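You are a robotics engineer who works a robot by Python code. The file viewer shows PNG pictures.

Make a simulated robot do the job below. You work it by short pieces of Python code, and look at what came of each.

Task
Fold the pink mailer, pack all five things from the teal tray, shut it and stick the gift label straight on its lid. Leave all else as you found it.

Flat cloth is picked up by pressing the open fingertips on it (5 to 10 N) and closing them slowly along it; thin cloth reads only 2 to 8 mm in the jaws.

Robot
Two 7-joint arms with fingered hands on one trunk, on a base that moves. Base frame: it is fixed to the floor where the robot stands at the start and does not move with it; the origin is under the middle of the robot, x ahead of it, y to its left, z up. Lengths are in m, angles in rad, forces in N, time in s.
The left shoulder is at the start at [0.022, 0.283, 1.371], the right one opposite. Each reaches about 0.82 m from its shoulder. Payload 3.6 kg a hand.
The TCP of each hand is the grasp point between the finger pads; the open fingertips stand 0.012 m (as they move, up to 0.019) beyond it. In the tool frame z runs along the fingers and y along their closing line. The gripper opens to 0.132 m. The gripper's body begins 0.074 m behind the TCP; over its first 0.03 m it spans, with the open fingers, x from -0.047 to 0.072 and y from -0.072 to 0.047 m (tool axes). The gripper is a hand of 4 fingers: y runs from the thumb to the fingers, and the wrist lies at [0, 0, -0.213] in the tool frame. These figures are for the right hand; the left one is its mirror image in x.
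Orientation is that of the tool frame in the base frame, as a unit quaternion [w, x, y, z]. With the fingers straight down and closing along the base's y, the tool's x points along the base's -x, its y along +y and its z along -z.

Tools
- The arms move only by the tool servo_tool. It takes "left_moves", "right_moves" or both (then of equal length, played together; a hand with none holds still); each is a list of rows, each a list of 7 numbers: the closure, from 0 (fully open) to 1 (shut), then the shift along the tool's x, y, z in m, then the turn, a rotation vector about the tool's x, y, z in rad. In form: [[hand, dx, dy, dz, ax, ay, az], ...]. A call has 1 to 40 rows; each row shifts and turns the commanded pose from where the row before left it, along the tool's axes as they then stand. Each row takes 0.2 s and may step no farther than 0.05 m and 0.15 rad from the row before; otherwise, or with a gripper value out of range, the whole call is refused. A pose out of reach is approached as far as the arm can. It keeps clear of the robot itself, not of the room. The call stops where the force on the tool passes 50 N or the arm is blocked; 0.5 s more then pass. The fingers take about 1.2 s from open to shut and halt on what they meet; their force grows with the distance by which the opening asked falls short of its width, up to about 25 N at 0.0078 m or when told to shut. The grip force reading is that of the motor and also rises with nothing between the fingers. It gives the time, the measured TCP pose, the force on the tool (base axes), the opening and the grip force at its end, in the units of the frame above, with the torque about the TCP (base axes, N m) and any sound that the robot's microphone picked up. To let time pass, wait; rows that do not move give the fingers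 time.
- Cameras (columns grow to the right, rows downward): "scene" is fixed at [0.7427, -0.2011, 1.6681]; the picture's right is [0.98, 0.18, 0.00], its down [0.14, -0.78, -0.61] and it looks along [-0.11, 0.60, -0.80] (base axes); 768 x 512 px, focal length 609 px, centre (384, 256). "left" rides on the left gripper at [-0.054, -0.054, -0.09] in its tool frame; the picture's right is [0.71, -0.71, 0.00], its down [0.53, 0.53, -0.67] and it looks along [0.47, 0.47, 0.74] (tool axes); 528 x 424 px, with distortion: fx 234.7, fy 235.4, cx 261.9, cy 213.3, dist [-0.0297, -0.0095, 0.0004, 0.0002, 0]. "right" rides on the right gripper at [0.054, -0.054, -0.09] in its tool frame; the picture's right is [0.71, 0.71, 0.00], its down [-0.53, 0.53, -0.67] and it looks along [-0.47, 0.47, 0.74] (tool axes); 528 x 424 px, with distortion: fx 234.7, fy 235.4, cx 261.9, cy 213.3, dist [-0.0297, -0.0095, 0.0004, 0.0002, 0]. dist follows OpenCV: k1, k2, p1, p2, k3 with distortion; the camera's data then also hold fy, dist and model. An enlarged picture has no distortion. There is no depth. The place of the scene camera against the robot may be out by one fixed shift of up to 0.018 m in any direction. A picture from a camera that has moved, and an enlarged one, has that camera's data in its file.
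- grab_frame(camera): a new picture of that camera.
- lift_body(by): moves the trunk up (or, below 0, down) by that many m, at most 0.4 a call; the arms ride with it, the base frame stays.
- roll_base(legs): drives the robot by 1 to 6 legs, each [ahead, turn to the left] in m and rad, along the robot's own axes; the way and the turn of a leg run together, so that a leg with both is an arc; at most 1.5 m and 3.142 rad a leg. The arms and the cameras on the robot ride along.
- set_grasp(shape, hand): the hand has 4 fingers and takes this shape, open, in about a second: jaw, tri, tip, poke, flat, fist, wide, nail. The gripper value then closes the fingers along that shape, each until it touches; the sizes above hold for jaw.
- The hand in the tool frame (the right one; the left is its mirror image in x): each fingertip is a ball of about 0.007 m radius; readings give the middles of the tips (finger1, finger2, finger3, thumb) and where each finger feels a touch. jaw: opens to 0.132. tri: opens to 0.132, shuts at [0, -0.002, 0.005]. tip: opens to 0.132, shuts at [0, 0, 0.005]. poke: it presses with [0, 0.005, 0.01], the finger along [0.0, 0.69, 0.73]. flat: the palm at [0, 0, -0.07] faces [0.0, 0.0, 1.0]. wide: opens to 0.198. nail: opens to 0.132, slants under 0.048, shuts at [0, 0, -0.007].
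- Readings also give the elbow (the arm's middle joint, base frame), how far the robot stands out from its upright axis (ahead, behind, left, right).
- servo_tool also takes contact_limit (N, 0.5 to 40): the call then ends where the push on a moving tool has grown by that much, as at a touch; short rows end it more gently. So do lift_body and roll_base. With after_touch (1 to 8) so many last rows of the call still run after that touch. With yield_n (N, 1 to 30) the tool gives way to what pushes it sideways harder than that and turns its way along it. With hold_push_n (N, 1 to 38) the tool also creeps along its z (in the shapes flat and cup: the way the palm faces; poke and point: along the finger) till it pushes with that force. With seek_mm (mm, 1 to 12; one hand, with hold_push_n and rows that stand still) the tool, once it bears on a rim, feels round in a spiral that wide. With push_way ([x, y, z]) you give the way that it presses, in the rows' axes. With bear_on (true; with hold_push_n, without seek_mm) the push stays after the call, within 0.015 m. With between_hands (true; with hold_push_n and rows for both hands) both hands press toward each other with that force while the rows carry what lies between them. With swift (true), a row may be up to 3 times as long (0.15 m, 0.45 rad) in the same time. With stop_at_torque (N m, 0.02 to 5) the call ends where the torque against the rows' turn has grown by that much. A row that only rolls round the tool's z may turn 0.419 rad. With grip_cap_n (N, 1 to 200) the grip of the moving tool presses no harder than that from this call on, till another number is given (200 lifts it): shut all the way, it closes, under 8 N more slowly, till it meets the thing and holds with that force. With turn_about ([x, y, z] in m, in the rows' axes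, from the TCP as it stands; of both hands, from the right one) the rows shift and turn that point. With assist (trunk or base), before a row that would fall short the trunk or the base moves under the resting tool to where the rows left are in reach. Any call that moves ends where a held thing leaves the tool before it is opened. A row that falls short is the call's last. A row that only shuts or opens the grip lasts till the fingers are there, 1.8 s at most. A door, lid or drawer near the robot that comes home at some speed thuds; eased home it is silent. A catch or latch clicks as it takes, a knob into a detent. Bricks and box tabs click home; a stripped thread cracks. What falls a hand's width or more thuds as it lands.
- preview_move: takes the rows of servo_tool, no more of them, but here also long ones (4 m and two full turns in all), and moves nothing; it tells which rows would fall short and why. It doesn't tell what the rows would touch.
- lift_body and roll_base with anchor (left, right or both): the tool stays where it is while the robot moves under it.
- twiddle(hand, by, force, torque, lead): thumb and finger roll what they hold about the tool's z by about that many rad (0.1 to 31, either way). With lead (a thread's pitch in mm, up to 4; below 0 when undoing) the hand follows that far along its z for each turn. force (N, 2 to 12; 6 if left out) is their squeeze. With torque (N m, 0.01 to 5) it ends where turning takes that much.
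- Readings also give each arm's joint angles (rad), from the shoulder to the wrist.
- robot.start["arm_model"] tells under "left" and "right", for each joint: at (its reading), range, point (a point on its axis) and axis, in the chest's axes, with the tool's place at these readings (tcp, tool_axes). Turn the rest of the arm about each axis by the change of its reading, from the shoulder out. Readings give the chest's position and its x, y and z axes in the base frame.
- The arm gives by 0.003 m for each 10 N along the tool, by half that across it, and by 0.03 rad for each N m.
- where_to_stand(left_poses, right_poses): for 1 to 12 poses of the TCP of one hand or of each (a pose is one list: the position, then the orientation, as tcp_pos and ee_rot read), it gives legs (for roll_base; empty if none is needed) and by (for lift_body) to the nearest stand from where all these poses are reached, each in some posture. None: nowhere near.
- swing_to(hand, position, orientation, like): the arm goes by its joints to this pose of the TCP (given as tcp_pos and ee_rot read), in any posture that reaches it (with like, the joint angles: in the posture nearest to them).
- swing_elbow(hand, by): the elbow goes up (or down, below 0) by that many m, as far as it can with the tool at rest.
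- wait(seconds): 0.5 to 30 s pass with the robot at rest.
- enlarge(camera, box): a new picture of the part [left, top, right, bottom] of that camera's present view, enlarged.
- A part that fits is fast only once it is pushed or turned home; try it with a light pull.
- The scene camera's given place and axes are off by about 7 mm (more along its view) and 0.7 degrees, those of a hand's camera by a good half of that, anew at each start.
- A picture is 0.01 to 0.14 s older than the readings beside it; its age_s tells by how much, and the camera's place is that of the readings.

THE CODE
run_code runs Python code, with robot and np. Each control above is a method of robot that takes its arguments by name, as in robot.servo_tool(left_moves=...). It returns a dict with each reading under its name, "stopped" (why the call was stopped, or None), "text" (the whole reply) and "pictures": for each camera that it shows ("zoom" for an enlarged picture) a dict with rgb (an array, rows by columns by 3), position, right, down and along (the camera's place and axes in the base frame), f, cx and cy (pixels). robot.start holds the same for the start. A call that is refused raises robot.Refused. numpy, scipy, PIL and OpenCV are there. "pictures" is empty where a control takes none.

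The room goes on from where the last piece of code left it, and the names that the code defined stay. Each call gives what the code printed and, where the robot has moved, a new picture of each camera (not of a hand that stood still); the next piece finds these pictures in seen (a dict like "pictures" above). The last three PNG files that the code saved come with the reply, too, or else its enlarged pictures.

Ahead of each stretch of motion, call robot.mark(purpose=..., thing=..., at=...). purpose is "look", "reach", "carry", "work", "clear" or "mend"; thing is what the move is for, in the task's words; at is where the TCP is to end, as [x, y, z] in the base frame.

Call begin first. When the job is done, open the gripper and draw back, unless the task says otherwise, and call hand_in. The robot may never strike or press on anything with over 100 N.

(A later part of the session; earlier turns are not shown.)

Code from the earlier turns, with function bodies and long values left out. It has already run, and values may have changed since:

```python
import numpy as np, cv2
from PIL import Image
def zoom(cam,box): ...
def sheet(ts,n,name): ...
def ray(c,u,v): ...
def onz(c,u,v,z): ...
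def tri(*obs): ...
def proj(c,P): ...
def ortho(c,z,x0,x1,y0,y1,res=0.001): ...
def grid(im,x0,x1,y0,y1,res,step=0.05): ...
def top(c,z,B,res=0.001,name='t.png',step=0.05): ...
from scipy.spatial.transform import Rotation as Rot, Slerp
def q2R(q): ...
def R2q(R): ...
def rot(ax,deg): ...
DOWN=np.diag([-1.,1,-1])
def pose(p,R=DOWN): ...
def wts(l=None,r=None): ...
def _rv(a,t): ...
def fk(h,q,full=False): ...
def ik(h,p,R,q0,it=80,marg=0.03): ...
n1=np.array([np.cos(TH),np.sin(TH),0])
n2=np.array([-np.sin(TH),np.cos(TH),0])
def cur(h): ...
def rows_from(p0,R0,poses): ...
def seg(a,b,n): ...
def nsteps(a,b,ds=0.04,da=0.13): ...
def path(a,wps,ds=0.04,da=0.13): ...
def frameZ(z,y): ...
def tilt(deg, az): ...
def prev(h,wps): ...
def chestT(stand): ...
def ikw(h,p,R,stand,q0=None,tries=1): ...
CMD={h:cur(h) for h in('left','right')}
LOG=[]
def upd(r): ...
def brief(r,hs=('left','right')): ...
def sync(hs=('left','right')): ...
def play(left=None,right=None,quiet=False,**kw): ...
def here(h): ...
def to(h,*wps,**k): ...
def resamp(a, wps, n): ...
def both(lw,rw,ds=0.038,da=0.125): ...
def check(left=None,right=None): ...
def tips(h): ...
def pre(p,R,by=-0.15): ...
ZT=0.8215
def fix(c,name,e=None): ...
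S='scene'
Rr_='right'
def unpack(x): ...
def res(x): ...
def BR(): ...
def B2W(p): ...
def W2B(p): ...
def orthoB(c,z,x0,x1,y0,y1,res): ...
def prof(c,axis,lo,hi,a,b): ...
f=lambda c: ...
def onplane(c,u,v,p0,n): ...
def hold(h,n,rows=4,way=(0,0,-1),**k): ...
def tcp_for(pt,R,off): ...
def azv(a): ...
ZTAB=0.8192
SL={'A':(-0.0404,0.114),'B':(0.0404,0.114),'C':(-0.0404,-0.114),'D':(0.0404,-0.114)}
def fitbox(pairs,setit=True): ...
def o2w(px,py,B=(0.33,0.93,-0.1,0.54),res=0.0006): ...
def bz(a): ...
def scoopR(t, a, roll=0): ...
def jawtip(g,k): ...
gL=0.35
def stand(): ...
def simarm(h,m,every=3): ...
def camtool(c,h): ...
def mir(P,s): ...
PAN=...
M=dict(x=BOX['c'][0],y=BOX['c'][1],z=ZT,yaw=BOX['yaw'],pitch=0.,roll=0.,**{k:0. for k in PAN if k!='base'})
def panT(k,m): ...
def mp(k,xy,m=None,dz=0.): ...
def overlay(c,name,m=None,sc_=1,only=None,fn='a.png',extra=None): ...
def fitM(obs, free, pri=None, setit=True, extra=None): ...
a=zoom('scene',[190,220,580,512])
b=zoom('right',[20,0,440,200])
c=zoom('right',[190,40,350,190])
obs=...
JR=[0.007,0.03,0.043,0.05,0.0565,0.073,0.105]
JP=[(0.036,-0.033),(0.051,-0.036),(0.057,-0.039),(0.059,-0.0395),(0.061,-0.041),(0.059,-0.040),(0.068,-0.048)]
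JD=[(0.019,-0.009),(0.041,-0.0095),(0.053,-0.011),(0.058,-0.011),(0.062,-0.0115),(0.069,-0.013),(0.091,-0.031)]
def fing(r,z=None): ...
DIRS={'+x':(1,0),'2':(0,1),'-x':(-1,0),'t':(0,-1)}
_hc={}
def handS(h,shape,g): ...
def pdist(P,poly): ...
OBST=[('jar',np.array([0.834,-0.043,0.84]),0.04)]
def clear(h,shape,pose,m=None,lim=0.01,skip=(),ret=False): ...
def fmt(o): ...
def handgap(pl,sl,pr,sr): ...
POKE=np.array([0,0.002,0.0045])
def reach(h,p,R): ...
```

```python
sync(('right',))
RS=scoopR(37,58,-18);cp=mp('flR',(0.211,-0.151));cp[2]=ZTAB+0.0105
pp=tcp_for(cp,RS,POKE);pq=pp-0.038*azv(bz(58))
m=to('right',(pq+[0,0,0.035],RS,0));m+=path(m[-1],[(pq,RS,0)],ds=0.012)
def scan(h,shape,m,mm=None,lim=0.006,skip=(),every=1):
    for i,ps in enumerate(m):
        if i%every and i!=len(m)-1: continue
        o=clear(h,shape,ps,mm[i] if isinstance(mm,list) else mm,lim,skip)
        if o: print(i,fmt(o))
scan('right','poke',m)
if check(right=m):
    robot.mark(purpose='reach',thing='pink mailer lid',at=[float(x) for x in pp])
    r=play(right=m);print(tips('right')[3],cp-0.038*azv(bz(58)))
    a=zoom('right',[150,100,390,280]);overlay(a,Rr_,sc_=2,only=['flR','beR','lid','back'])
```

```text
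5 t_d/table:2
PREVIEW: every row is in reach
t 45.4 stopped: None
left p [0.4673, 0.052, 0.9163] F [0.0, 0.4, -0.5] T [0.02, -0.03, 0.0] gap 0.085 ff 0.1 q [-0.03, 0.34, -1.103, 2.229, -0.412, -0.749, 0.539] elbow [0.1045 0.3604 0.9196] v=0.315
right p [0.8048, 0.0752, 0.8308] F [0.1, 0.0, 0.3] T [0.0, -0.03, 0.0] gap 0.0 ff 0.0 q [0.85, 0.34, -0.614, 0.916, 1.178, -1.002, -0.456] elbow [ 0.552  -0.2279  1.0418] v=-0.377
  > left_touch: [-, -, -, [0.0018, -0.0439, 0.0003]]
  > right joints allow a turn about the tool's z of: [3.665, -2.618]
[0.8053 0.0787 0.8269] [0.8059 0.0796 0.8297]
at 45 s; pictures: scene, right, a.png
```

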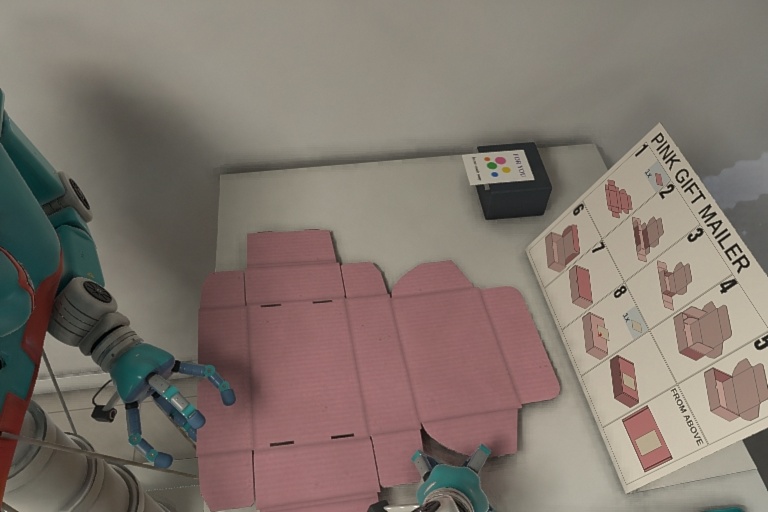

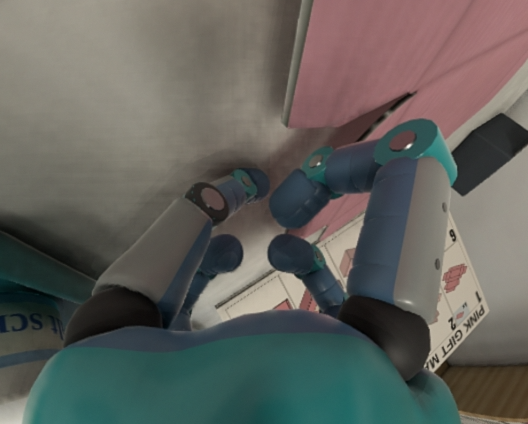

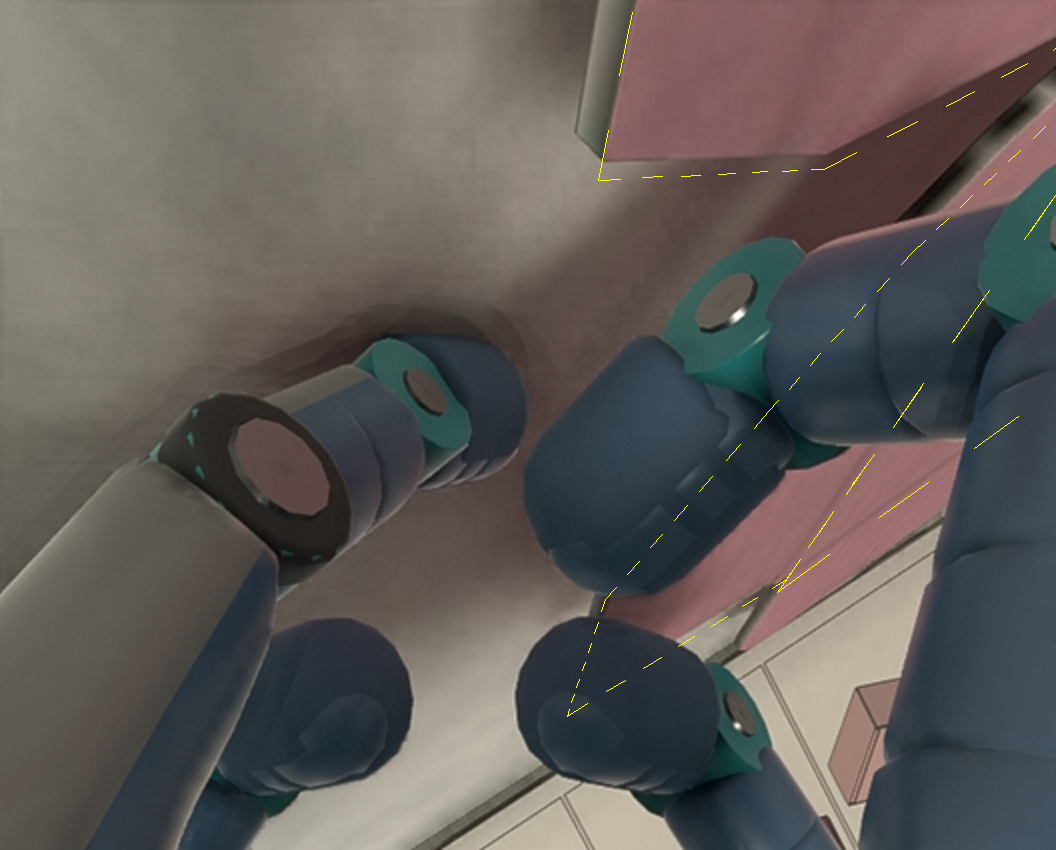

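```python
m=to('right',(pq+[0,0,0.0025]+0.004*azv(bz(58)),RS,0),(pp+[0,0,0.0025],RS,0),ds=0.008)
robot.mark(purpose='reach',thing='pink mailer lid',at=[float(x) for x in m[-1][0]])
r=play(right=m,contact_limit=5);print(tips('right')[3],cp)
a=zoom('right',[150,100,390,280]);overlay(a,Rr_,sc_=2,only=['flR','beR','lid','back'])
```

```text
t 47.5 stopped: None
left p [0.4674, 0.0518, 0.9162] F [-0.3, -0.7, -0.2] T [-0.01, -0.02, 0.0] gap 0.0844 ff 0.1 q [-0.03, 0.34, -1.103, 2.229, -0.412, -0.747, 0.539] elbow [0.1045 0.3604 0.9196] v=0.315
right p [0.8114, 0.1122, 0.8344] F [0.2, 0.2, -0.1] T [-0.04, 0.03, -0.01] gap 0.0 ff 0.1 q [0.951, 0.234, -0.611, 0.723, 1.183, -0.963, -0.503] elbow [ 0.5587 -0.1869  1.0628] v=-0.340
  > left_touch: [-, -, -, [0.0008, -0.0432, 0.0005]]
  > right joints allow a turn about the tool's z of: [3.665, -2.443]
[0.8119 0.1157 0.8305] [0.8136 0.1168 0.8297]
at 47 s; pictures: scene, right, a.png
```

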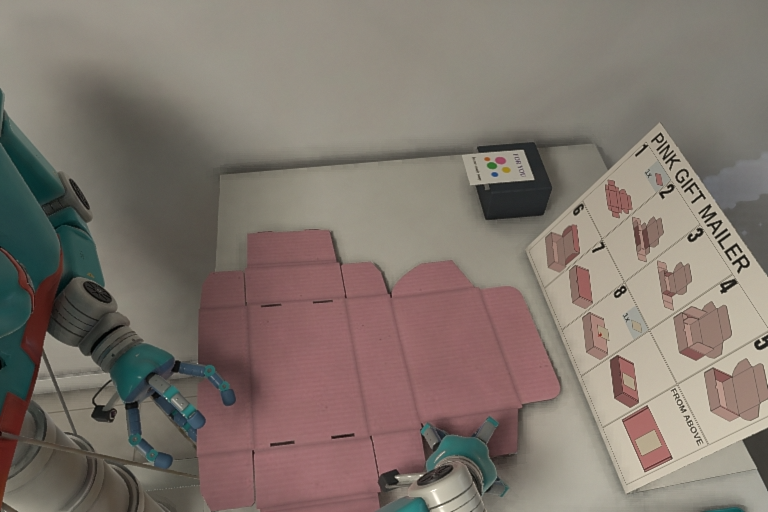

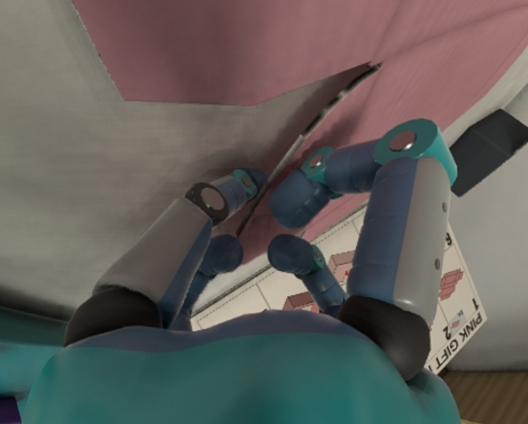

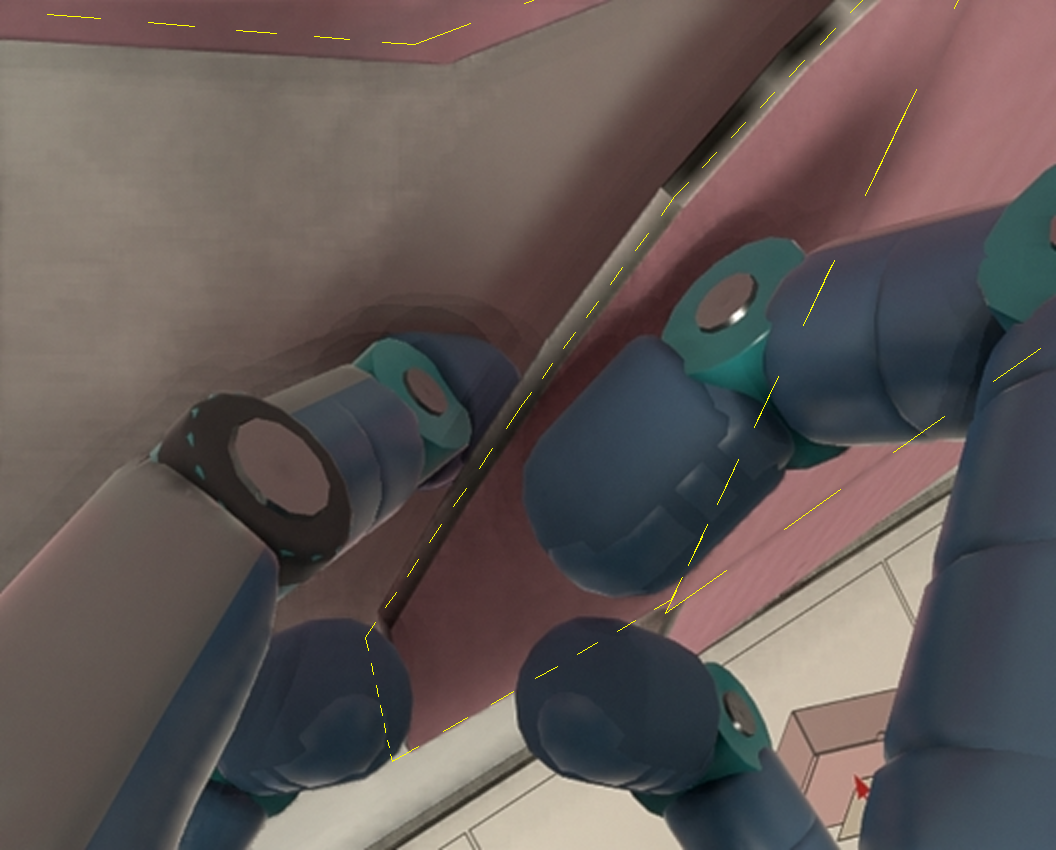

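```python
sync(('left',));p,R=CMD['left']
fx=azv(bz(0))
RH=scoopR(38,0,45);gH=0.45
low=(jawtip(gH,'t')+jawtip(gH,'+x'))/2
print(RH@jawtip(gH,'t'),RH@jawtip(gH,'+x'),RH@jawtip(gH,'-x'))
ph=tcp_for(B2W([-0.025,-0.01,0.009]),RH,low)
m=to('left',(p+[0,0,-0.034]-0.004*fx,R,gL),ds=0.01)
m+=path(m[-1],[(p+[0,0,-0.035]-0.032*fx,R,gL)],ds=0.01)
m+=path(m[-1],[(p+[0,0,-0.005]-0.025*fx,scoopR(64,-42,5),gL),(ph+[0,0,0.045]-0.03*fx,scoopR(44,-10,35),gH),(ph+[0,0,0.016],RH,gH)])
M0=dict(M);M0.update(z=ZT,pitch=0,roll=0,back=5,lid=0,front=0,oR=0,oL=0)
scan('left','jaw',m,M0)
if check(left=m):
    robot.mark(purpose='reach',thing='pink mailer',at=[float(x) for x in ph])
    r=play(left=m)
    a=zoom('right',[150,100,390,280])
```

```text
[-0.0091 -0.036  -0.0228] [-0.0304  0.0214 -0.0228] [ 0.0361 -0.0193  0.0149]
3 t_d/front:3 t_d/table:5
4 t_d/front:5
PREVIEW: left hand would fall short: row 10, 11, 12, 13, 14, 15, 16, 17 (row 10: the arm would meet the robot's body; short by 0.013 m and 0.087 rad; another posture of the arm reaches the last pose; with assist the robot looks for a place from which the rows are in reach)
at 47 s; pictures: scene
```

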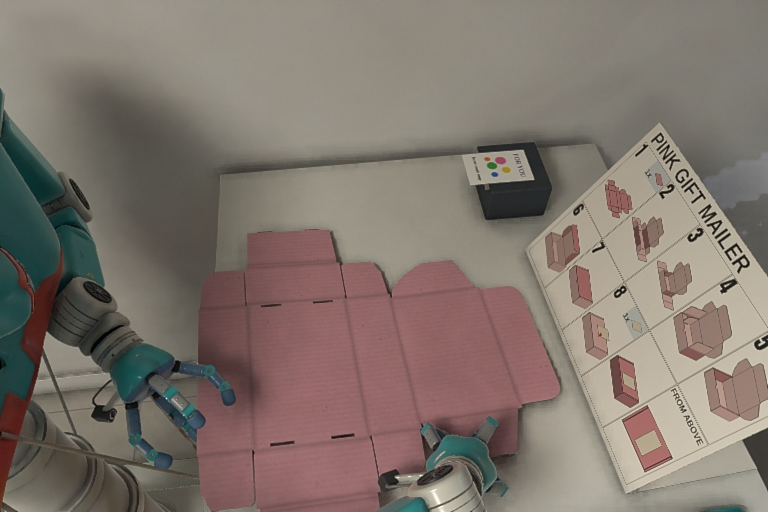

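```python
RH=scoopR(40,-15,45)
ph=tcp_for(B2W([-0.022,-0.005,0.009]),RH,low)
m=to('left',(p+[0,0,-0.034]-0.004*fx,R,gL),ds=0.01)
m+=path(m[-1],[(p+[0,0,-0.035]-0.030*fx,R,gL)],ds=0.01)
m+=path(m[-1],[(p+[0,0,-0.008]-0.022*fx,scoopR(66,-50,0),gL),(p+[0,0,-0.008]+0.05*fx+0.04*n2,scoopR(54,-42,20),gL),(ph+[0,0,0.03]-0.01*fx,scoopR(42,-20,42),gH),(ph+[0,0,0.016],RH,gH)])
scan('left','jaw',m,M0)
M1=dict(M0);M1.update(back=122);print(fmt(clear('left','jaw',(ph,RH,gH),M1,0.03,skip=['t_d','+x_d','t_m','+x_m'])))
if check(left=m):
    robot.mark(purpose='reach',thing='pink mailer',at=[float(x) for x in ph])
    r=play(left=m)
    a=zoom('right',[150,100,390,280])
```

```text
3 t_d/front:3 t_d/table:5
4 t_d/front:5
2_m/lid:-2 2_d/lid:-2 2_d/back:1 2_p/lid:1 2_m/back:8 -x_d/lid:15 -x_m/lid:15 body/lid:16 -x_d/back:18 -x_p/lid:18 wrist/tuck:19 -x_m/back:26 wrist/lid:29
PREVIEW: every row is in reach
t 52.1 stopped: None
left p [0.5645, 0.1728, 0.8681] F [0.1, 0.8, -0.2] T [-0.02, 0.0, -0.02] gap 0.0715 ff 0.1 q [0.07, -0.091, -0.635, 2.0, -0.328, -1.449, 1.164] elbow [0.1829 0.2505 0.9145] v=0.187
right p [0.8115, 0.112, 0.834] F [-0.1, -0.2, -0.1] T [0.01, -0.01, 0.01] gap 0.0 ff 0.0 q [0.951, 0.234, -0.611, 0.721, 1.183, -0.963, -0.504] elbow [ 0.5587 -0.1869  1.0628] v=-0.340
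  > right_touch: [-, -, -, [0.0019, -0.0055, -0.0093]]
  > left joints allow a turn about the tool's z of: [6.283, -0.175]
at 52 s; pictures: scene, left, 141_zoom.png
```

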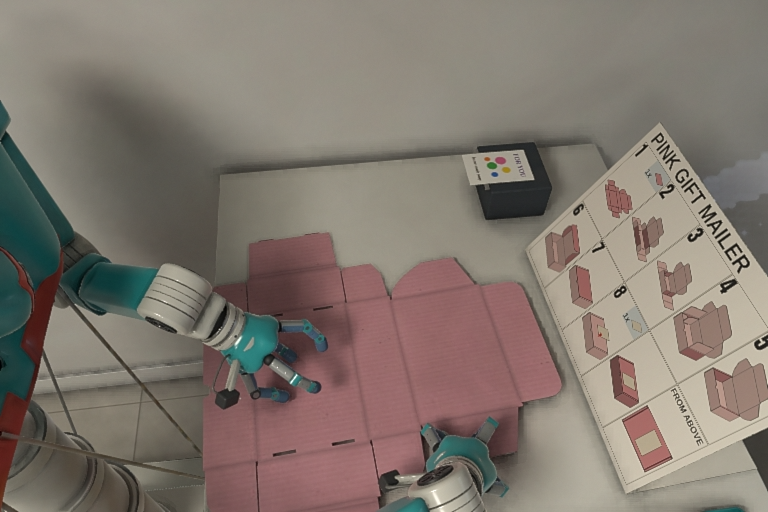

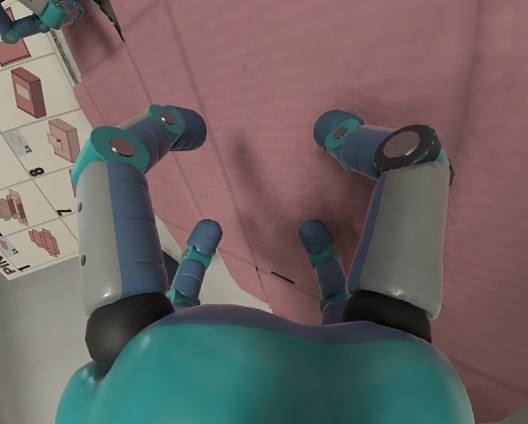

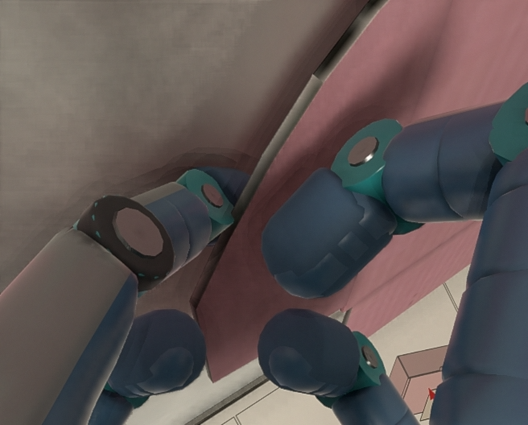

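```python
a=zoom('scene',[190,220,580,512]);Image.fromarray(a['rgb']).save('a.png')
sn=seen['scene']
M.update(z=ZT+0.004,pitch=0,roll=0,back=3,lid=0,front=0)
fitM([(sn,S,322,309,'base',SL['B']),(sn,S,284.5,453,'base',SL['C']),(sn,S,343.5,442,'base',SL['D']),(sn,S,331,234,'iL',(.07,.2707))],['x','y','yaw'])
ph=tcp_for(B2W([-0.03,-0.0,0.009]),RH,low)
m=to('left',(ph+[0,0,0.005],RH,gH),ds=0.008)
robot.mark(purpose='work',thing='pink mailer',at=[float(x) for x in ph])
play(left=m,quiet=True)
hold('left',14,rows=7);print(W2B(tips('left')))
a=zoom('scene',[190,220,580,512]);Image.fromarray(a['rgb']).save('a.png')
```

```text
{'x': 0.5644, 'y': 0.1869, 'yaw': 20.4} res mm [ 3.3 -3.6  0.   1.2 -0.6  2.7 -1.  -6.7]
t 54.8 stopped: None
left p [0.5564, 0.1755, 0.8536] F [-1.9, -0.1, 15.4] T [-0.19, 0.31, 0.0] gap 0.0714 ff 0.0 q [0.03, -0.066, -0.639, 1.995, -0.319, -1.393, 1.173] elbow [0.1685 0.2558 0.9148] v=0.197
  > left_touch: [-, -, [0.0423, -0.0041, 0.0118], [0.004, -0.0444, 0.0121]]
  > right_touch: [-, -, -, [0.0027, -0.0066, -0.0076]]
  > left joints allow a turn about the tool's z of: [6.283, -0.175]
[[ 0.0059 -0.0445  0.0483]
 [ 0.0219  0.0156  0.0477]
 [-0.0221  0.0252  0.009 ]
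 [-0.0374 -0.0308  0.01  ]]
at 55 s; pictures: scene, left, a.png
```

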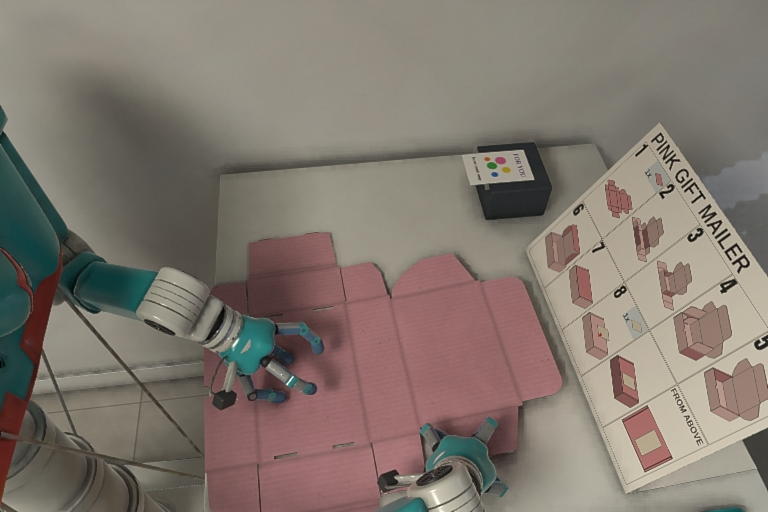

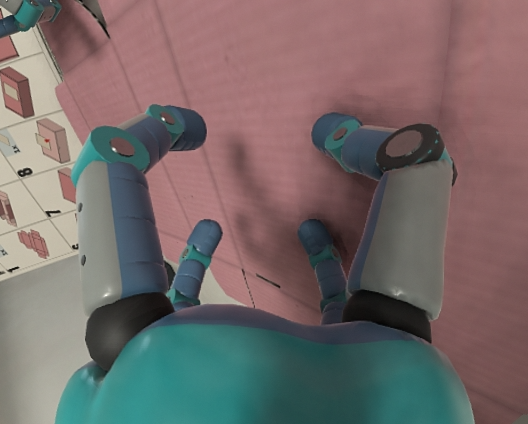

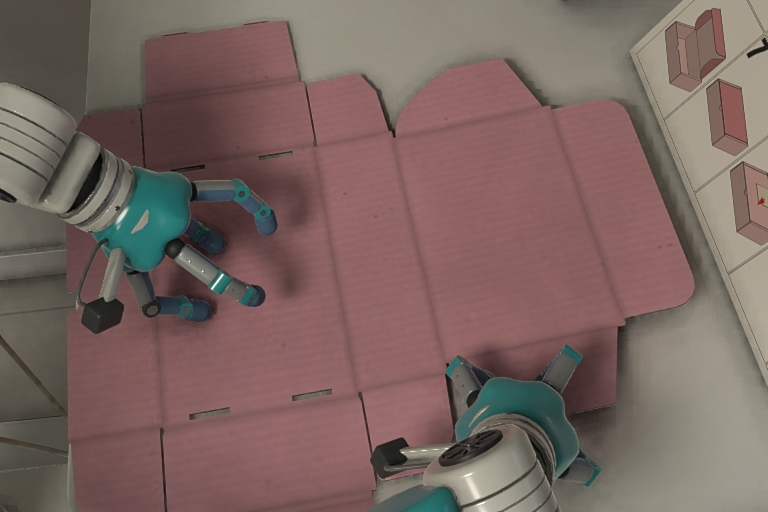

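```python
M.update(z=ZT,pitch=0,roll=0,back=7,lid=0,front=0,oR=0,oL=0)
fitM([(a,S,276,155,'base',SL['B']),(a,S,210,413,'base',SL['C']),(a,S,312,395,'base',SL['D']),(a,S,286,21,'iL',(.07,.2707)),(a,S,146,40,'iL',(-.07,.2707)),(a,S,502,58,'flL',(.27,.1735)),(a,S,624,325,'lid',(.298,-.109)),(a,S,616,403,'flR',(.27,-.1735))],['x','y','yaw','back'])
sync(('right',))
def inpanel(k,p,R,m=None):
    Rk,t=panT(k,M if m is None else m);return Rk.T@(p-t),Rk.T@R
p,R=CMD['right'];pl_,Rl_=inpanel('flR',p+R@POKE,R);print('tip in flap',pl_)
def locR(t,a,roll=0): return tilt(t,a)@rot('z',a-90+roll)@DOWN
def withM(**k): m=dict(M);m.update(k);return m
def lidpose(th,t,az,ro,tip):
    Rk,tt=panT('flR',withM(back=th));R=Rk@locR(t,az,ro);return (Rk@np.array(tip)+tt-R@POKE,R,0)
TH0=M['back']
def lidarc(th):
    s=np.clip((th-TH0)/(115-TH0),0,1.2)
    e=np.clip((th-TH0)/30,0,1)
    Rk,tt=panT('flR',withM(back=th))
    R0=Rot.from_matrix(Rl_);Rm=Rot.from_matrix(locR(38,62,-8));R1=Rot.from_matrix(locR(42,122,0))
    Rloc=Slerp([0,0.25,1.2],Rot.concatenate([R0,Rm,R1]))(s).as_matrix()
    tip=pl_+(np.array([0.221,-0.155,pl_[2]])-pl_)*min(s,1)
    R=Rk@Rloc;return (Rk@tip+tt-R@POKE,R,0)
ths=np.arange(TH0+4,126,4.);mR=[lidarc(t) for t in ths]
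for th,ps in list(zip(ths,mR))[::3]:
    print(round(th),fmt(clear('right','poke',ps,withM(back=th),0.005)),handgap(here('left'),'jaw',ps,'poke'))
simarm('right',mR,4);check(right=mR)
```

```text
{'x': 0.5643, 'y': 0.1864, 'yaw': 21.0, 'back': 4.9} res mm [-0.1 -0.3 -0.2 -0.4 -0.  -0.7 -0.4  0.3 -0.2  0.6  0.6  0.2  0.3 -1.8  0.   3.9]
tip in flap [ 0.2082 -0.1551 -0.0011]
9 t_d/flR:-9 (np.float64(0.15), '-x_d', 'cam')
21 t_d/flR:-9 (np.float64(0.144), '-x_d', '+x_m')
33 t_d/flR:-9 t_m/flR:5 (np.float64(0.136), '-x_d', '+x_m')
45 t_d/flR:-9 t_m/flR:3 (np.float64(0.132), '-x_d', '+x_m')
57 t_d/flR:-9 t_m/flR:2 (np.float64(0.129), '-x_d', '+x_m')
69 t_d/flR:-9 t_m/flR:0 -x_d/flR:5 (np.float64(0.127), '-x_m', '2_m')
81 t_d/flR:-9 t_m/flR:-1 -x_d/flR:4 (np.float64(0.107), '-x_m', '2_m')
93 t_d/flR:-9 t_m/flR:-1 -x_d/flR:5 (np.float64(0.091), '-x_m', '2_m')
105 t_d/flR:-9 t_m/flR:-2 -x_d/flR:5 (np.float64(0.077), 'cam', '2_m')
117 t_d/flR:-9 t_m/flR:-2 (np.float64(0.064), 'cam', '2_m')
0 [ 0.89  0.27 -0.63  0.84  1.15 -0.91 -0.51] e0.0000 elbow u0.474 v-0.354 z1.051
4 [ 0.72  0.39 -0.66  1.23  0.97 -0.7  -0.56] e0.0000 elbow u0.438 v-0.402 z1.020
8 [ 0.62  0.48 -0.7   1.44  0.86 -0.5  -0.71] e0.0000 elbow u0.412 v-0.435 z1.008
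12 [ 0.56  0.57 -0.75  1.59  0.77 -0.35 -0.88] e0.0000 elbow u0.393 v-0.464 z1.008
16 [ 0.47  0.62 -0.76  1.73  0.57 -0.23 -1.02] e0.0000 elbow u0.365 v-0.483 z1.000
20 [ 0.33  0.62 -0.72  1.84  0.34 -0.15 -1.2 ] e0.0000 elbow u0.327 v-0.489 z0.982
24 [ 0.16  0.58 -0.67  1.9   0.09 -0.03 -1.41] e0.0000 elbow u0.277 v-0.482 z0.959
28 [-0.02  0.46 -0.61  1.88 -0.15  0.17 -1.67] e0.0000 elbow u0.219 v-0.454 z0.935
29 [-0.07  0.42 -0.58  1.86 -0.2   0.24 -1.74] e0.0000 elbow u0.204 v-0.443 z0.931
PREVIEW: every row is in reach
at 55 s; pictures: scene
```

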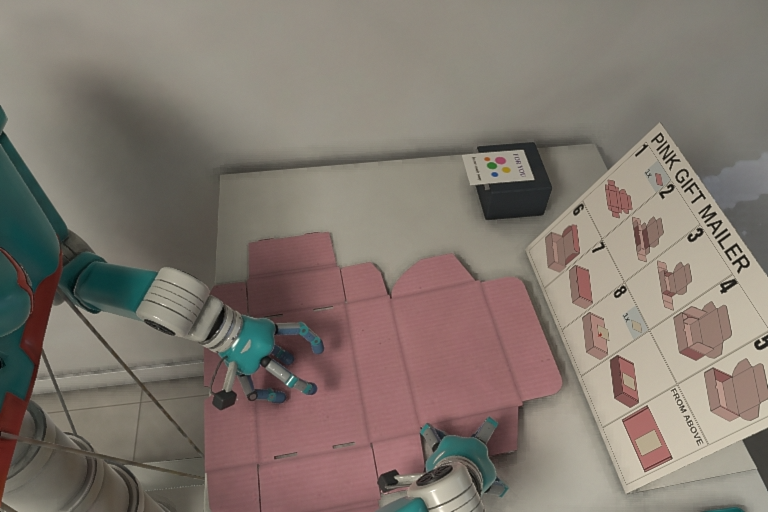

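```python
M['back']=9.6;TH0=9.6
pl_,Rl_=inpanel('flR',p+R@POKE,R);print(pl_)
mR=[lidarc(t) for t in np.linspace(TH0,55,12)[1:]]
robot.mark(purpose='work',thing='pink mailer back wall',at=[float(x) for x in mR[-1][0]])
r=play(right=mR+[mR[-1]]*2)
a=zoom('right',[150,60,400,290]);b=zoom('scene',[190,180,580,512])
```

```text
[ 0.2077 -0.1551 -0.0119]
t 57.9 stopped: None
left p [0.5562, 0.1771, 0.8555] F [-0.1, 1.6, 14.3] T [-0.14, 0.27, -0.1] gap 0.0733 ff 0.0 q [0.03, -0.068, -0.639, 1.997, -0.325, -1.396, 1.173] elbow [0.1651 0.2516 0.9104] v=0.194
right p [0.772, 0.0968, 0.9259] F [1.2, -1.0, -2.9] T [0.0, -0.01, -0.01] gap 0.0 ff 0.0 q [0.592, 0.55, -0.757, 1.538, 0.775, -0.335, -0.836] elbow [ 0.5131 -0.32    1.0112] v=-0.454
  > left_touch: [-, -, [0.0432, -0.0036, 0.0135], [0.0042, -0.0458, 0.0118]]
  > right_touch: [-, -, -, [-0.0003, 0.0054, 0.0024]]
  > right joints allow a turn about the tool's z of: [2.793, -5.236]
at 58 s; pictures: scene, right, 151_zoom.png, 152_zoom.png
```

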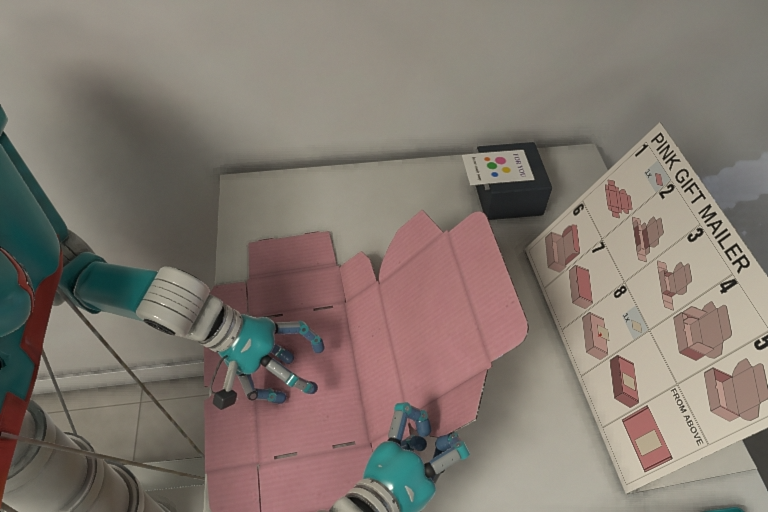

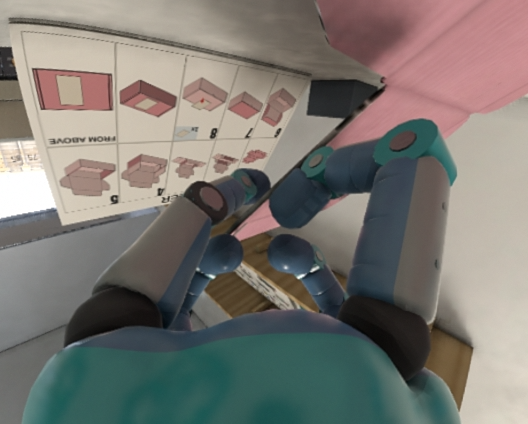

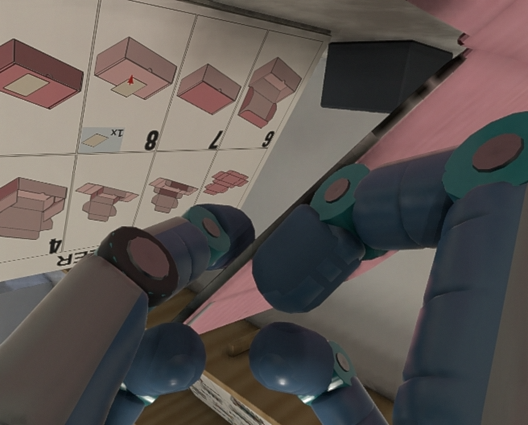

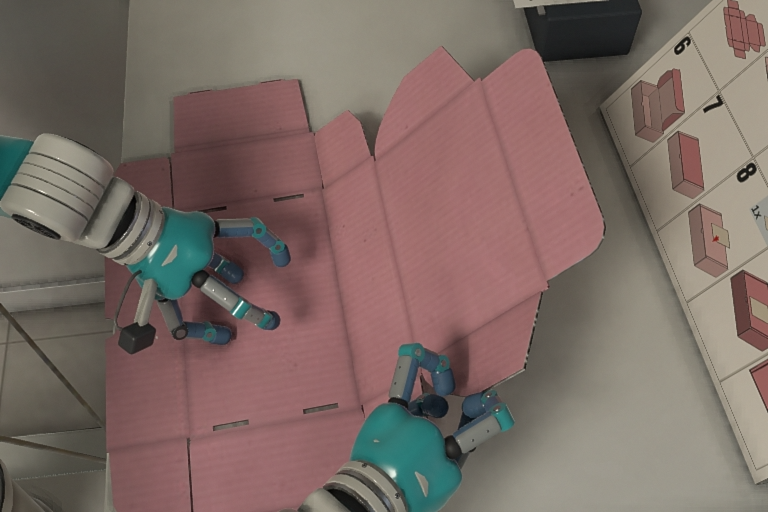

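```python
M.update(back=42,lid=8,flR=12)
obs=[(b,S,289,198,'base',SL['B']),(b,S,231,425,'base',SL['C']),(b,S,321,408,'base',SL['D']),(b,S,441,46,'flL',(.27,.1735)),(b,S,477,79,'lid',(.298,.109)),(b,S,548,286,'lid',(.298,-.109)),(b,S,525,369,'flR',(.27,-.1735)),(b,S,375,157,'lid',(.1529,.109)),(b,S,349,111,'beL',(.131,.189)),(a,Rr_,190,327,'flR',(.2155,-.1735)),(a,Rr_,467,50,'lid',(.1529,-.109))]
fitM(obs,['x','y','yaw','back','lid','flR'])
p,R=cur('right');print('tip in flap',inpanel('flR',p+R@POKE,R)[0]);print(Rot.from_matrix(inpanel('flR',p,R)[1]).as_matrix())
overlay(b,S)
```

```text
{'x': 0.5645, 'y': 0.1855, 'yaw': 21.3, 'back': 41.1, 'lid': 7.9, 'flR': 19.9} res mm [-0.6  0.4  0.3  0.6  0.3  0.9  0.7 -0.7  0.9 -0.7 -0.9 -0.1 -0.2  0.   2.2  4.1 -0.6 -0.   3.4 -6.3  0.5  2.4]
tip in flap [ 0.2132 -0.1554 -0.0036]
[[-0.9311  0.2625  0.2535]
 [ 0.3499  0.4451  0.8243]
 [ 0.1035  0.8561 -0.5063]]
at 58 s; pictures: a.png
```

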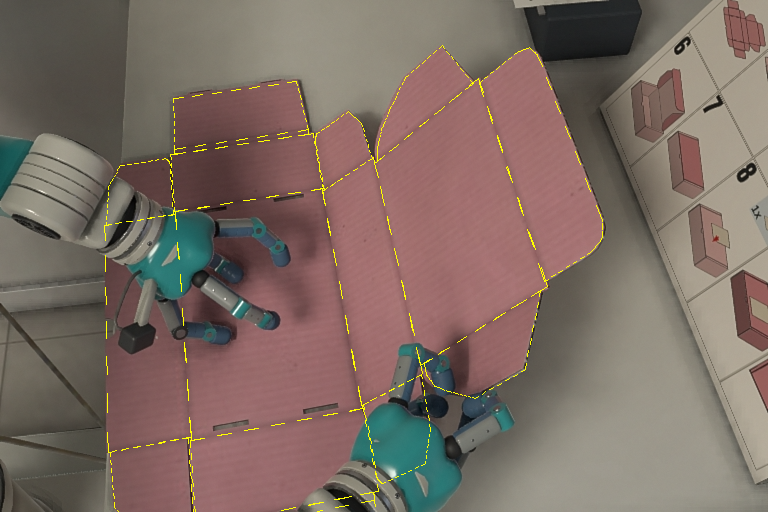

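```python
Mr=dict(M)
def eqT(th): return panT('flR',dict(M,back=th,lid=0,flR=0))
Rk,tt=eqT(55);p,R=CMD['right'];tipA=Rk.T@(p+R@POKE-tt);RA=Rk.T@R;print(tipA)
def lidarc2(th):
    s=np.clip((th-55)/(112-55),0,1)
    Rloc=Slerp([0,1],Rot.from_matrix([RA,locR(35,112,0)]))(s).as_matrix()
    tip=tipA+(np.array([0.232,-0.152,tipA[2]])-tipA)*s
    Rk,tt=eqT(th);R=Rk@Rloc;return (Rk@tip+tt-R@POKE,R,0)
ths=np.linspace(55,124,17)[1:];mR=[lidarc2(t) for t in ths]
for th,ps in list(zip(ths,mR))[::3]:
    mm=withM(back=th-15,lid=10,flR=22)
    print(round(th),fmt(clear('right','poke',ps,mm,0.005)),'| L',fmt(clear('left','jaw',here('left'),mm,0.02,skip=['t_d','+x_d','t_m','+x_m'])),handgap(here('left'),'jaw',ps,'poke'))
if check(right=mR):
    robot.mark(purpose='work',thing='pink mailer back wall',at=[float(x) for x in mR[-1][0]])
    r=play(right=mR+[mR[-1]]*2)
    a=zoom('right',[150,60,400,290]);b=zoom('scene',[150,150,540,512])
```

```text
[ 0.2131 -0.155  -0.0114]
59 t_d/flR:-5 -x_d/flR:4 | L  (np.float64(0.133), '-x_d', '+x_m')
72 t_d/flR:-6 -x_d/flR:1 t_m/flR:3 | L  (np.float64(0.125), '-x_m', '2_m')
85 t_d/flR:-6 -x_d/flR:0 t_m/flR:2 -x_m/flR:4 | L  (np.float64(0.102), '-x_m', '2_m')
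98 t_d/flR:-7 t_m/flR:0 -x_d/flR:4 +x_d/flR:5 | L  (np.float64(0.084), '-x_m', '2_m')
111 t_d/flR:-8 t_m/flR:-2 +x_d/flR:4 | L  (np.float64(0.07), 'cam', '2_m')
124 t_d/flR:-8 t_m/flR:-2 +x_d/flR:4 | L  (np.float64(0.057), 'cam', '2_m')
PREVIEW: every row is in reach
t 62.0 stopped: None
left p [0.556, 0.1768, 0.8551] F [0.2, 0.4, 14.2] T [-0.03, 0.23, -0.06] gap 0.0731 ff 0.0 q [0.03, -0.068, -0.639, 1.995, -0.325, -1.393, 1.173] elbow [0.1651 0.2516 0.9104] v=0.194
right p [0.6165, 0.0387, 0.9558] F [1.3, 0.7, 1.6] T [0.0, 0.0, 0.01] gap 0.0 ff 0.1 q [-0.112, 0.281, -0.496, 1.85, -0.391, 0.29, -1.611] elbow [ 0.2934 -0.333   0.917 ] v=-0.403
  > left_touch: [-, -, [0.0442, -0.0039, 0.0133], [0.0049, -0.0468, 0.0124]]
  > right_touch: [-, -, -, [-0.0022, -0.0092, -0.0145]]
  > right joints allow a turn about the tool's z of: [5.934, -1.92]
at 62 s; pictures: scene, right, 156_zoom.png, 157_zoom.png
```

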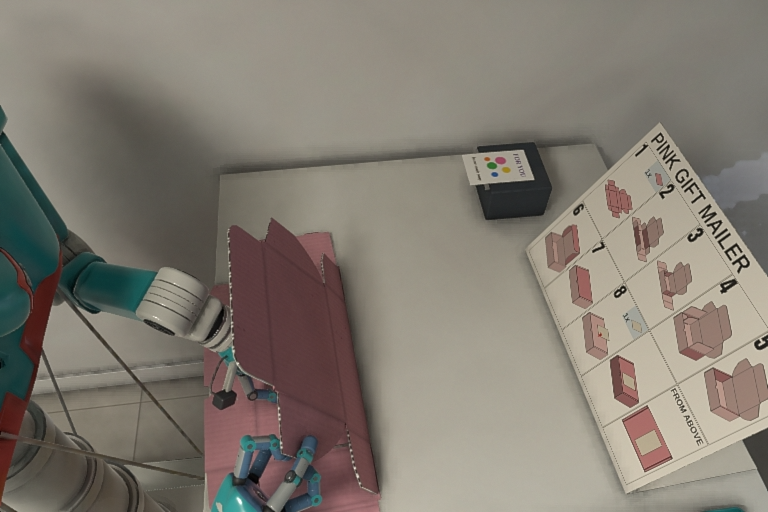

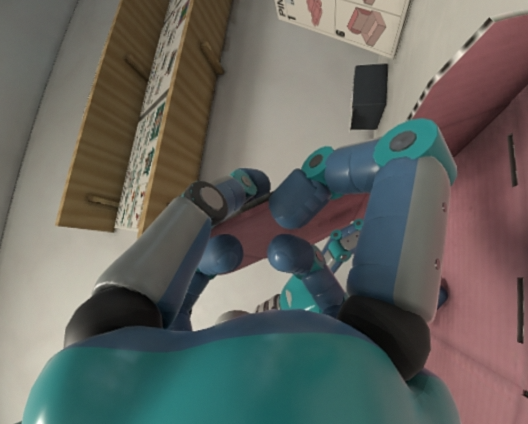

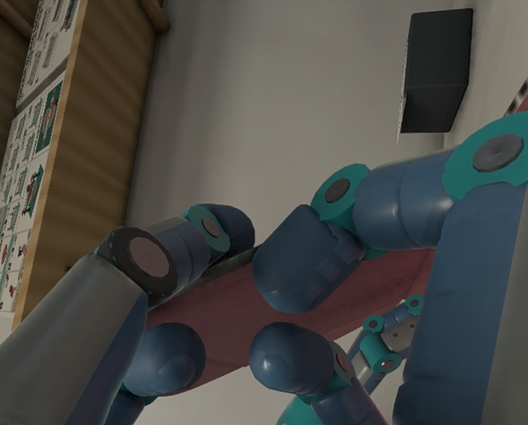

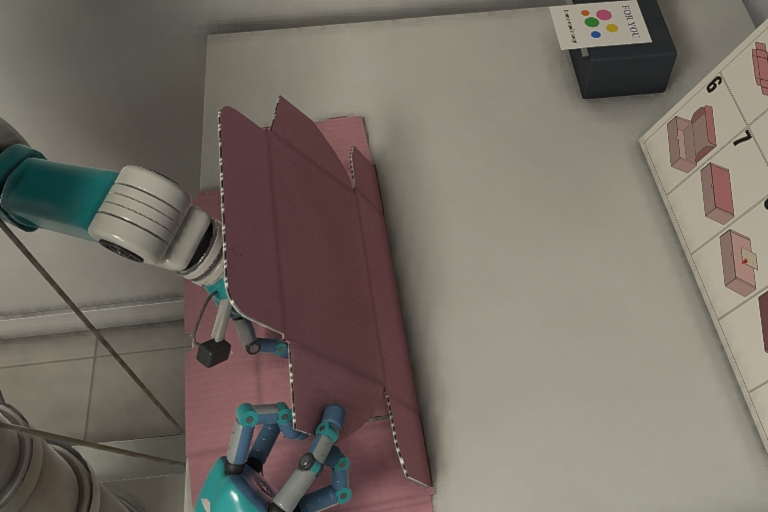

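```python
M.update(back=110,lid=10,flR=12)
fitM([(b,S,279,97,'flL',(.27,.1735)),(b,S,352,148,'beL',(.131,.189)),(b,S,290,341,'lid',(.298,-.109)),(b,S,294,429,'flR',(.27,-.1735)),(b,S,408,478,'beR',(.131,-.189)),(b,S,386,392,'lid',(.1529,-.109))],['back','lid','flR'])
mR=[lidarc2(t) for t in np.linspace(124,88,8)[1:]]
robot.mark(purpose='work',thing='pink mailer back wall',at=[float(x) for x in mR[-1][0]])
r=play(right=mR)
a=zoom('right',[150,60,400,290]);b=zoom('scene',[150,130,560,512])
```

```text
{'back': 115.4, 'lid': 4.4, 'flR': 17.7} res mm [ 0.5 -3.8  0.4 -3.3 -3.6 -2.1  0.   0.3 -0.4 -1.5 -3.6 -7.2]
t 64.0 stopped: None
left p [0.5559, 0.1767, 0.855] F [-0.1, -0.7, 13.7] T [-0.02, 0.29, -0.01] gap 0.0724 ff 0.1 q [0.03, -0.07, -0.641, 1.993, -0.33, -1.395, 1.175] elbow [0.1651 0.2516 0.9104] v=0.194
right p [0.7066, 0.0724, 0.9682] F [-0.2, 0.4, 0.0] T [0.01, -0.01, 0.02] gap 0.0 ff 0.0 q [0.356, 0.583, -0.7, 1.848, 0.164, -0.236, -1.079] elbow [ 0.4559 -0.3616  0.9767] v=-0.477
  > left_touch: [-, -, [0.0436, -0.0045, 0.0132], [0.0044, -0.0453, 0.0117]]
  > right_touch: [-, -, -, [0.0002, -0.0086, -0.0148]]
  > right joints allow a turn about the tool's z of: [3.316, -4.189]
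at 64 s; pictures: scene, right, 160_zoom.png, 161_zoom.png
```

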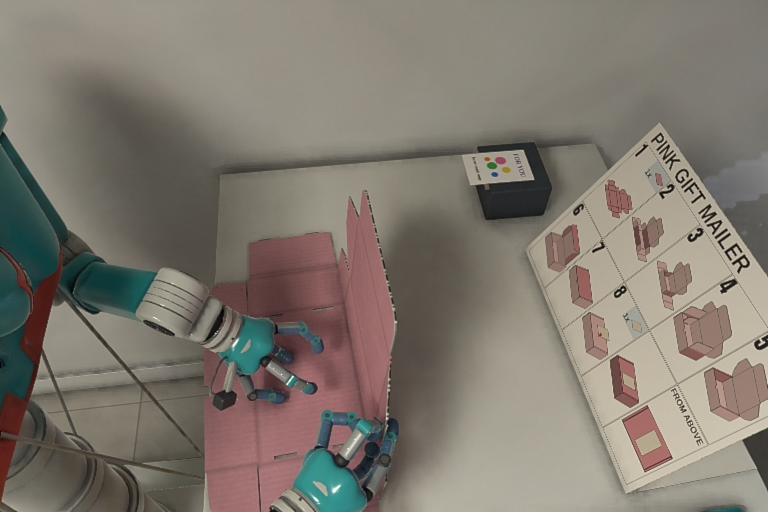

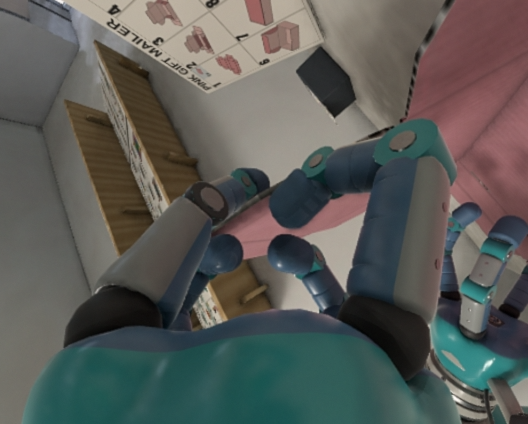

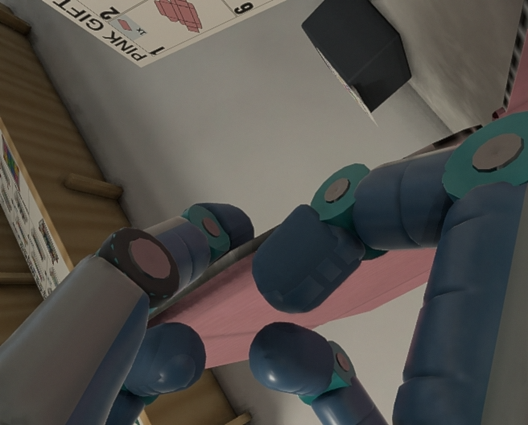

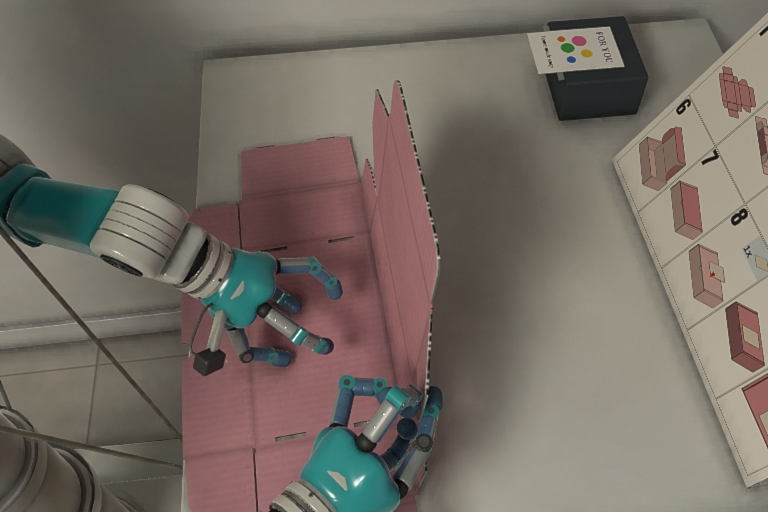

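```python
r=upd(robot.wait(seconds=1.5));brief(r)
M.update(back=86,lid=1,flR=0)
fitM([(b,S,376,90,'flL',(.27,.1735)),(b,S,365,160,'beL',(.131,.189)),(b,S,432,308,'lid',(.298,-.109)),(b,S,342,239,'base',SL['B']),(b,S,291,437,'base',SL['C']),(b,S,349,137,'iL',(.07,.2707)),(b,S,242,152,'iL',(-.07,.2707)),(b,S,396,81,'tuck',(.356,.101))],['x','y','yaw','back','lid'])
overlay(b,S)
```

```text
t 65.5 stopped: None
left p [0.5558, 0.1767, 0.8552] F [0.5, 0.6, 14.4] T [-0.06, 0.25, -0.03] gap 0.0723 ff 0.0 q [0.03, -0.07, -0.641, 1.995, -0.328, -1.396, 1.175] elbow [0.1651 0.2516 0.9104] v=0.194
right p [0.7065, 0.0723, 0.9682] F [1.0, 0.9, -0.2] T [-0.04, 0.0, 0.02] gap 0.0 ff 0.1 q [0.356, 0.583, -0.7, 1.85, 0.164, -0.236, -1.08] elbow [ 0.4544 -0.3636  0.9775] v=-0.479
  > left_touch: [-, -, [0.0438, -0.004, 0.0137], [0.0036, -0.0464, 0.0123]]
  > right_touch: [-, -, -, [-0.0007, -0.0091, -0.0151]]
{'x': 0.5648, 'y': 0.1851, 'yaw': 21.0, 'back': 84.2, 'lid': -1.4} res mm [ 0.5 -2.4 -0.1 -1.4 -1.1  0.4 -0.3  1.   0.3  0.4  0.1  0.9  0.1  0.7  0.3 -1.5]
at 65 s; pictures: scene, a.png
```

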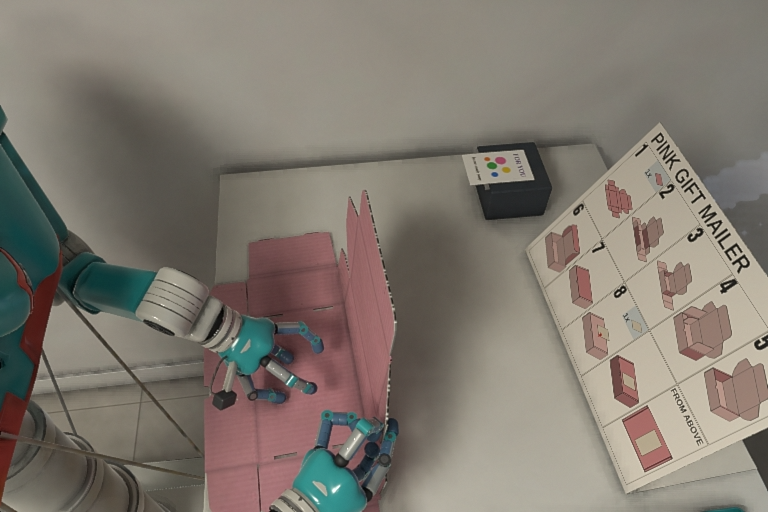

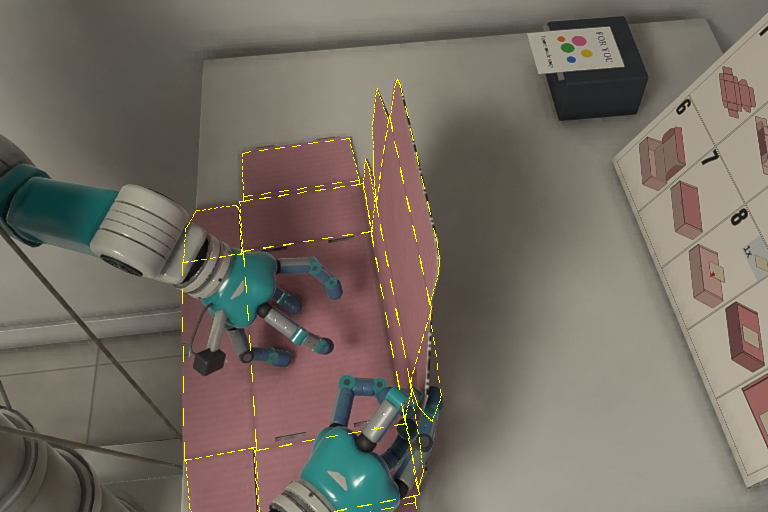

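```python
Fs=[]
for i in range(3):
    r=upd(robot.wait(seconds=2));Fs.append(r['right_ft_force']);print(r['right_ft_force'],r['right_torque'],r['left_ft_force'])
print(np.mean(Fs,0)@BR())
free=[l['right_ft_force'] for l in LOG if 'right_touch' not in l and 'right_ft_force' in l];print(np.mean(free,0),np.std(free,0),len(free))
```

```text
[-0.1, 0.2, 0.7] [0.01, -0.03, -0.01] [0.4, 1.0, 15.2]
[0.5, -0.2, 0.9] [-0.02, 0.03, 0.01] [-0.6, 0.9, 13.6]
[-0.6, -0.9, -0.4] [0.01, -0.01, 0.01] [0.1, -0.4, 13.2]
[-0.17  -0.256  0.4  ]
[ 0.181  -0.019   0.1048] [0.4553 0.4101 0.5028] 21
at 71 s; pictures: scene
```

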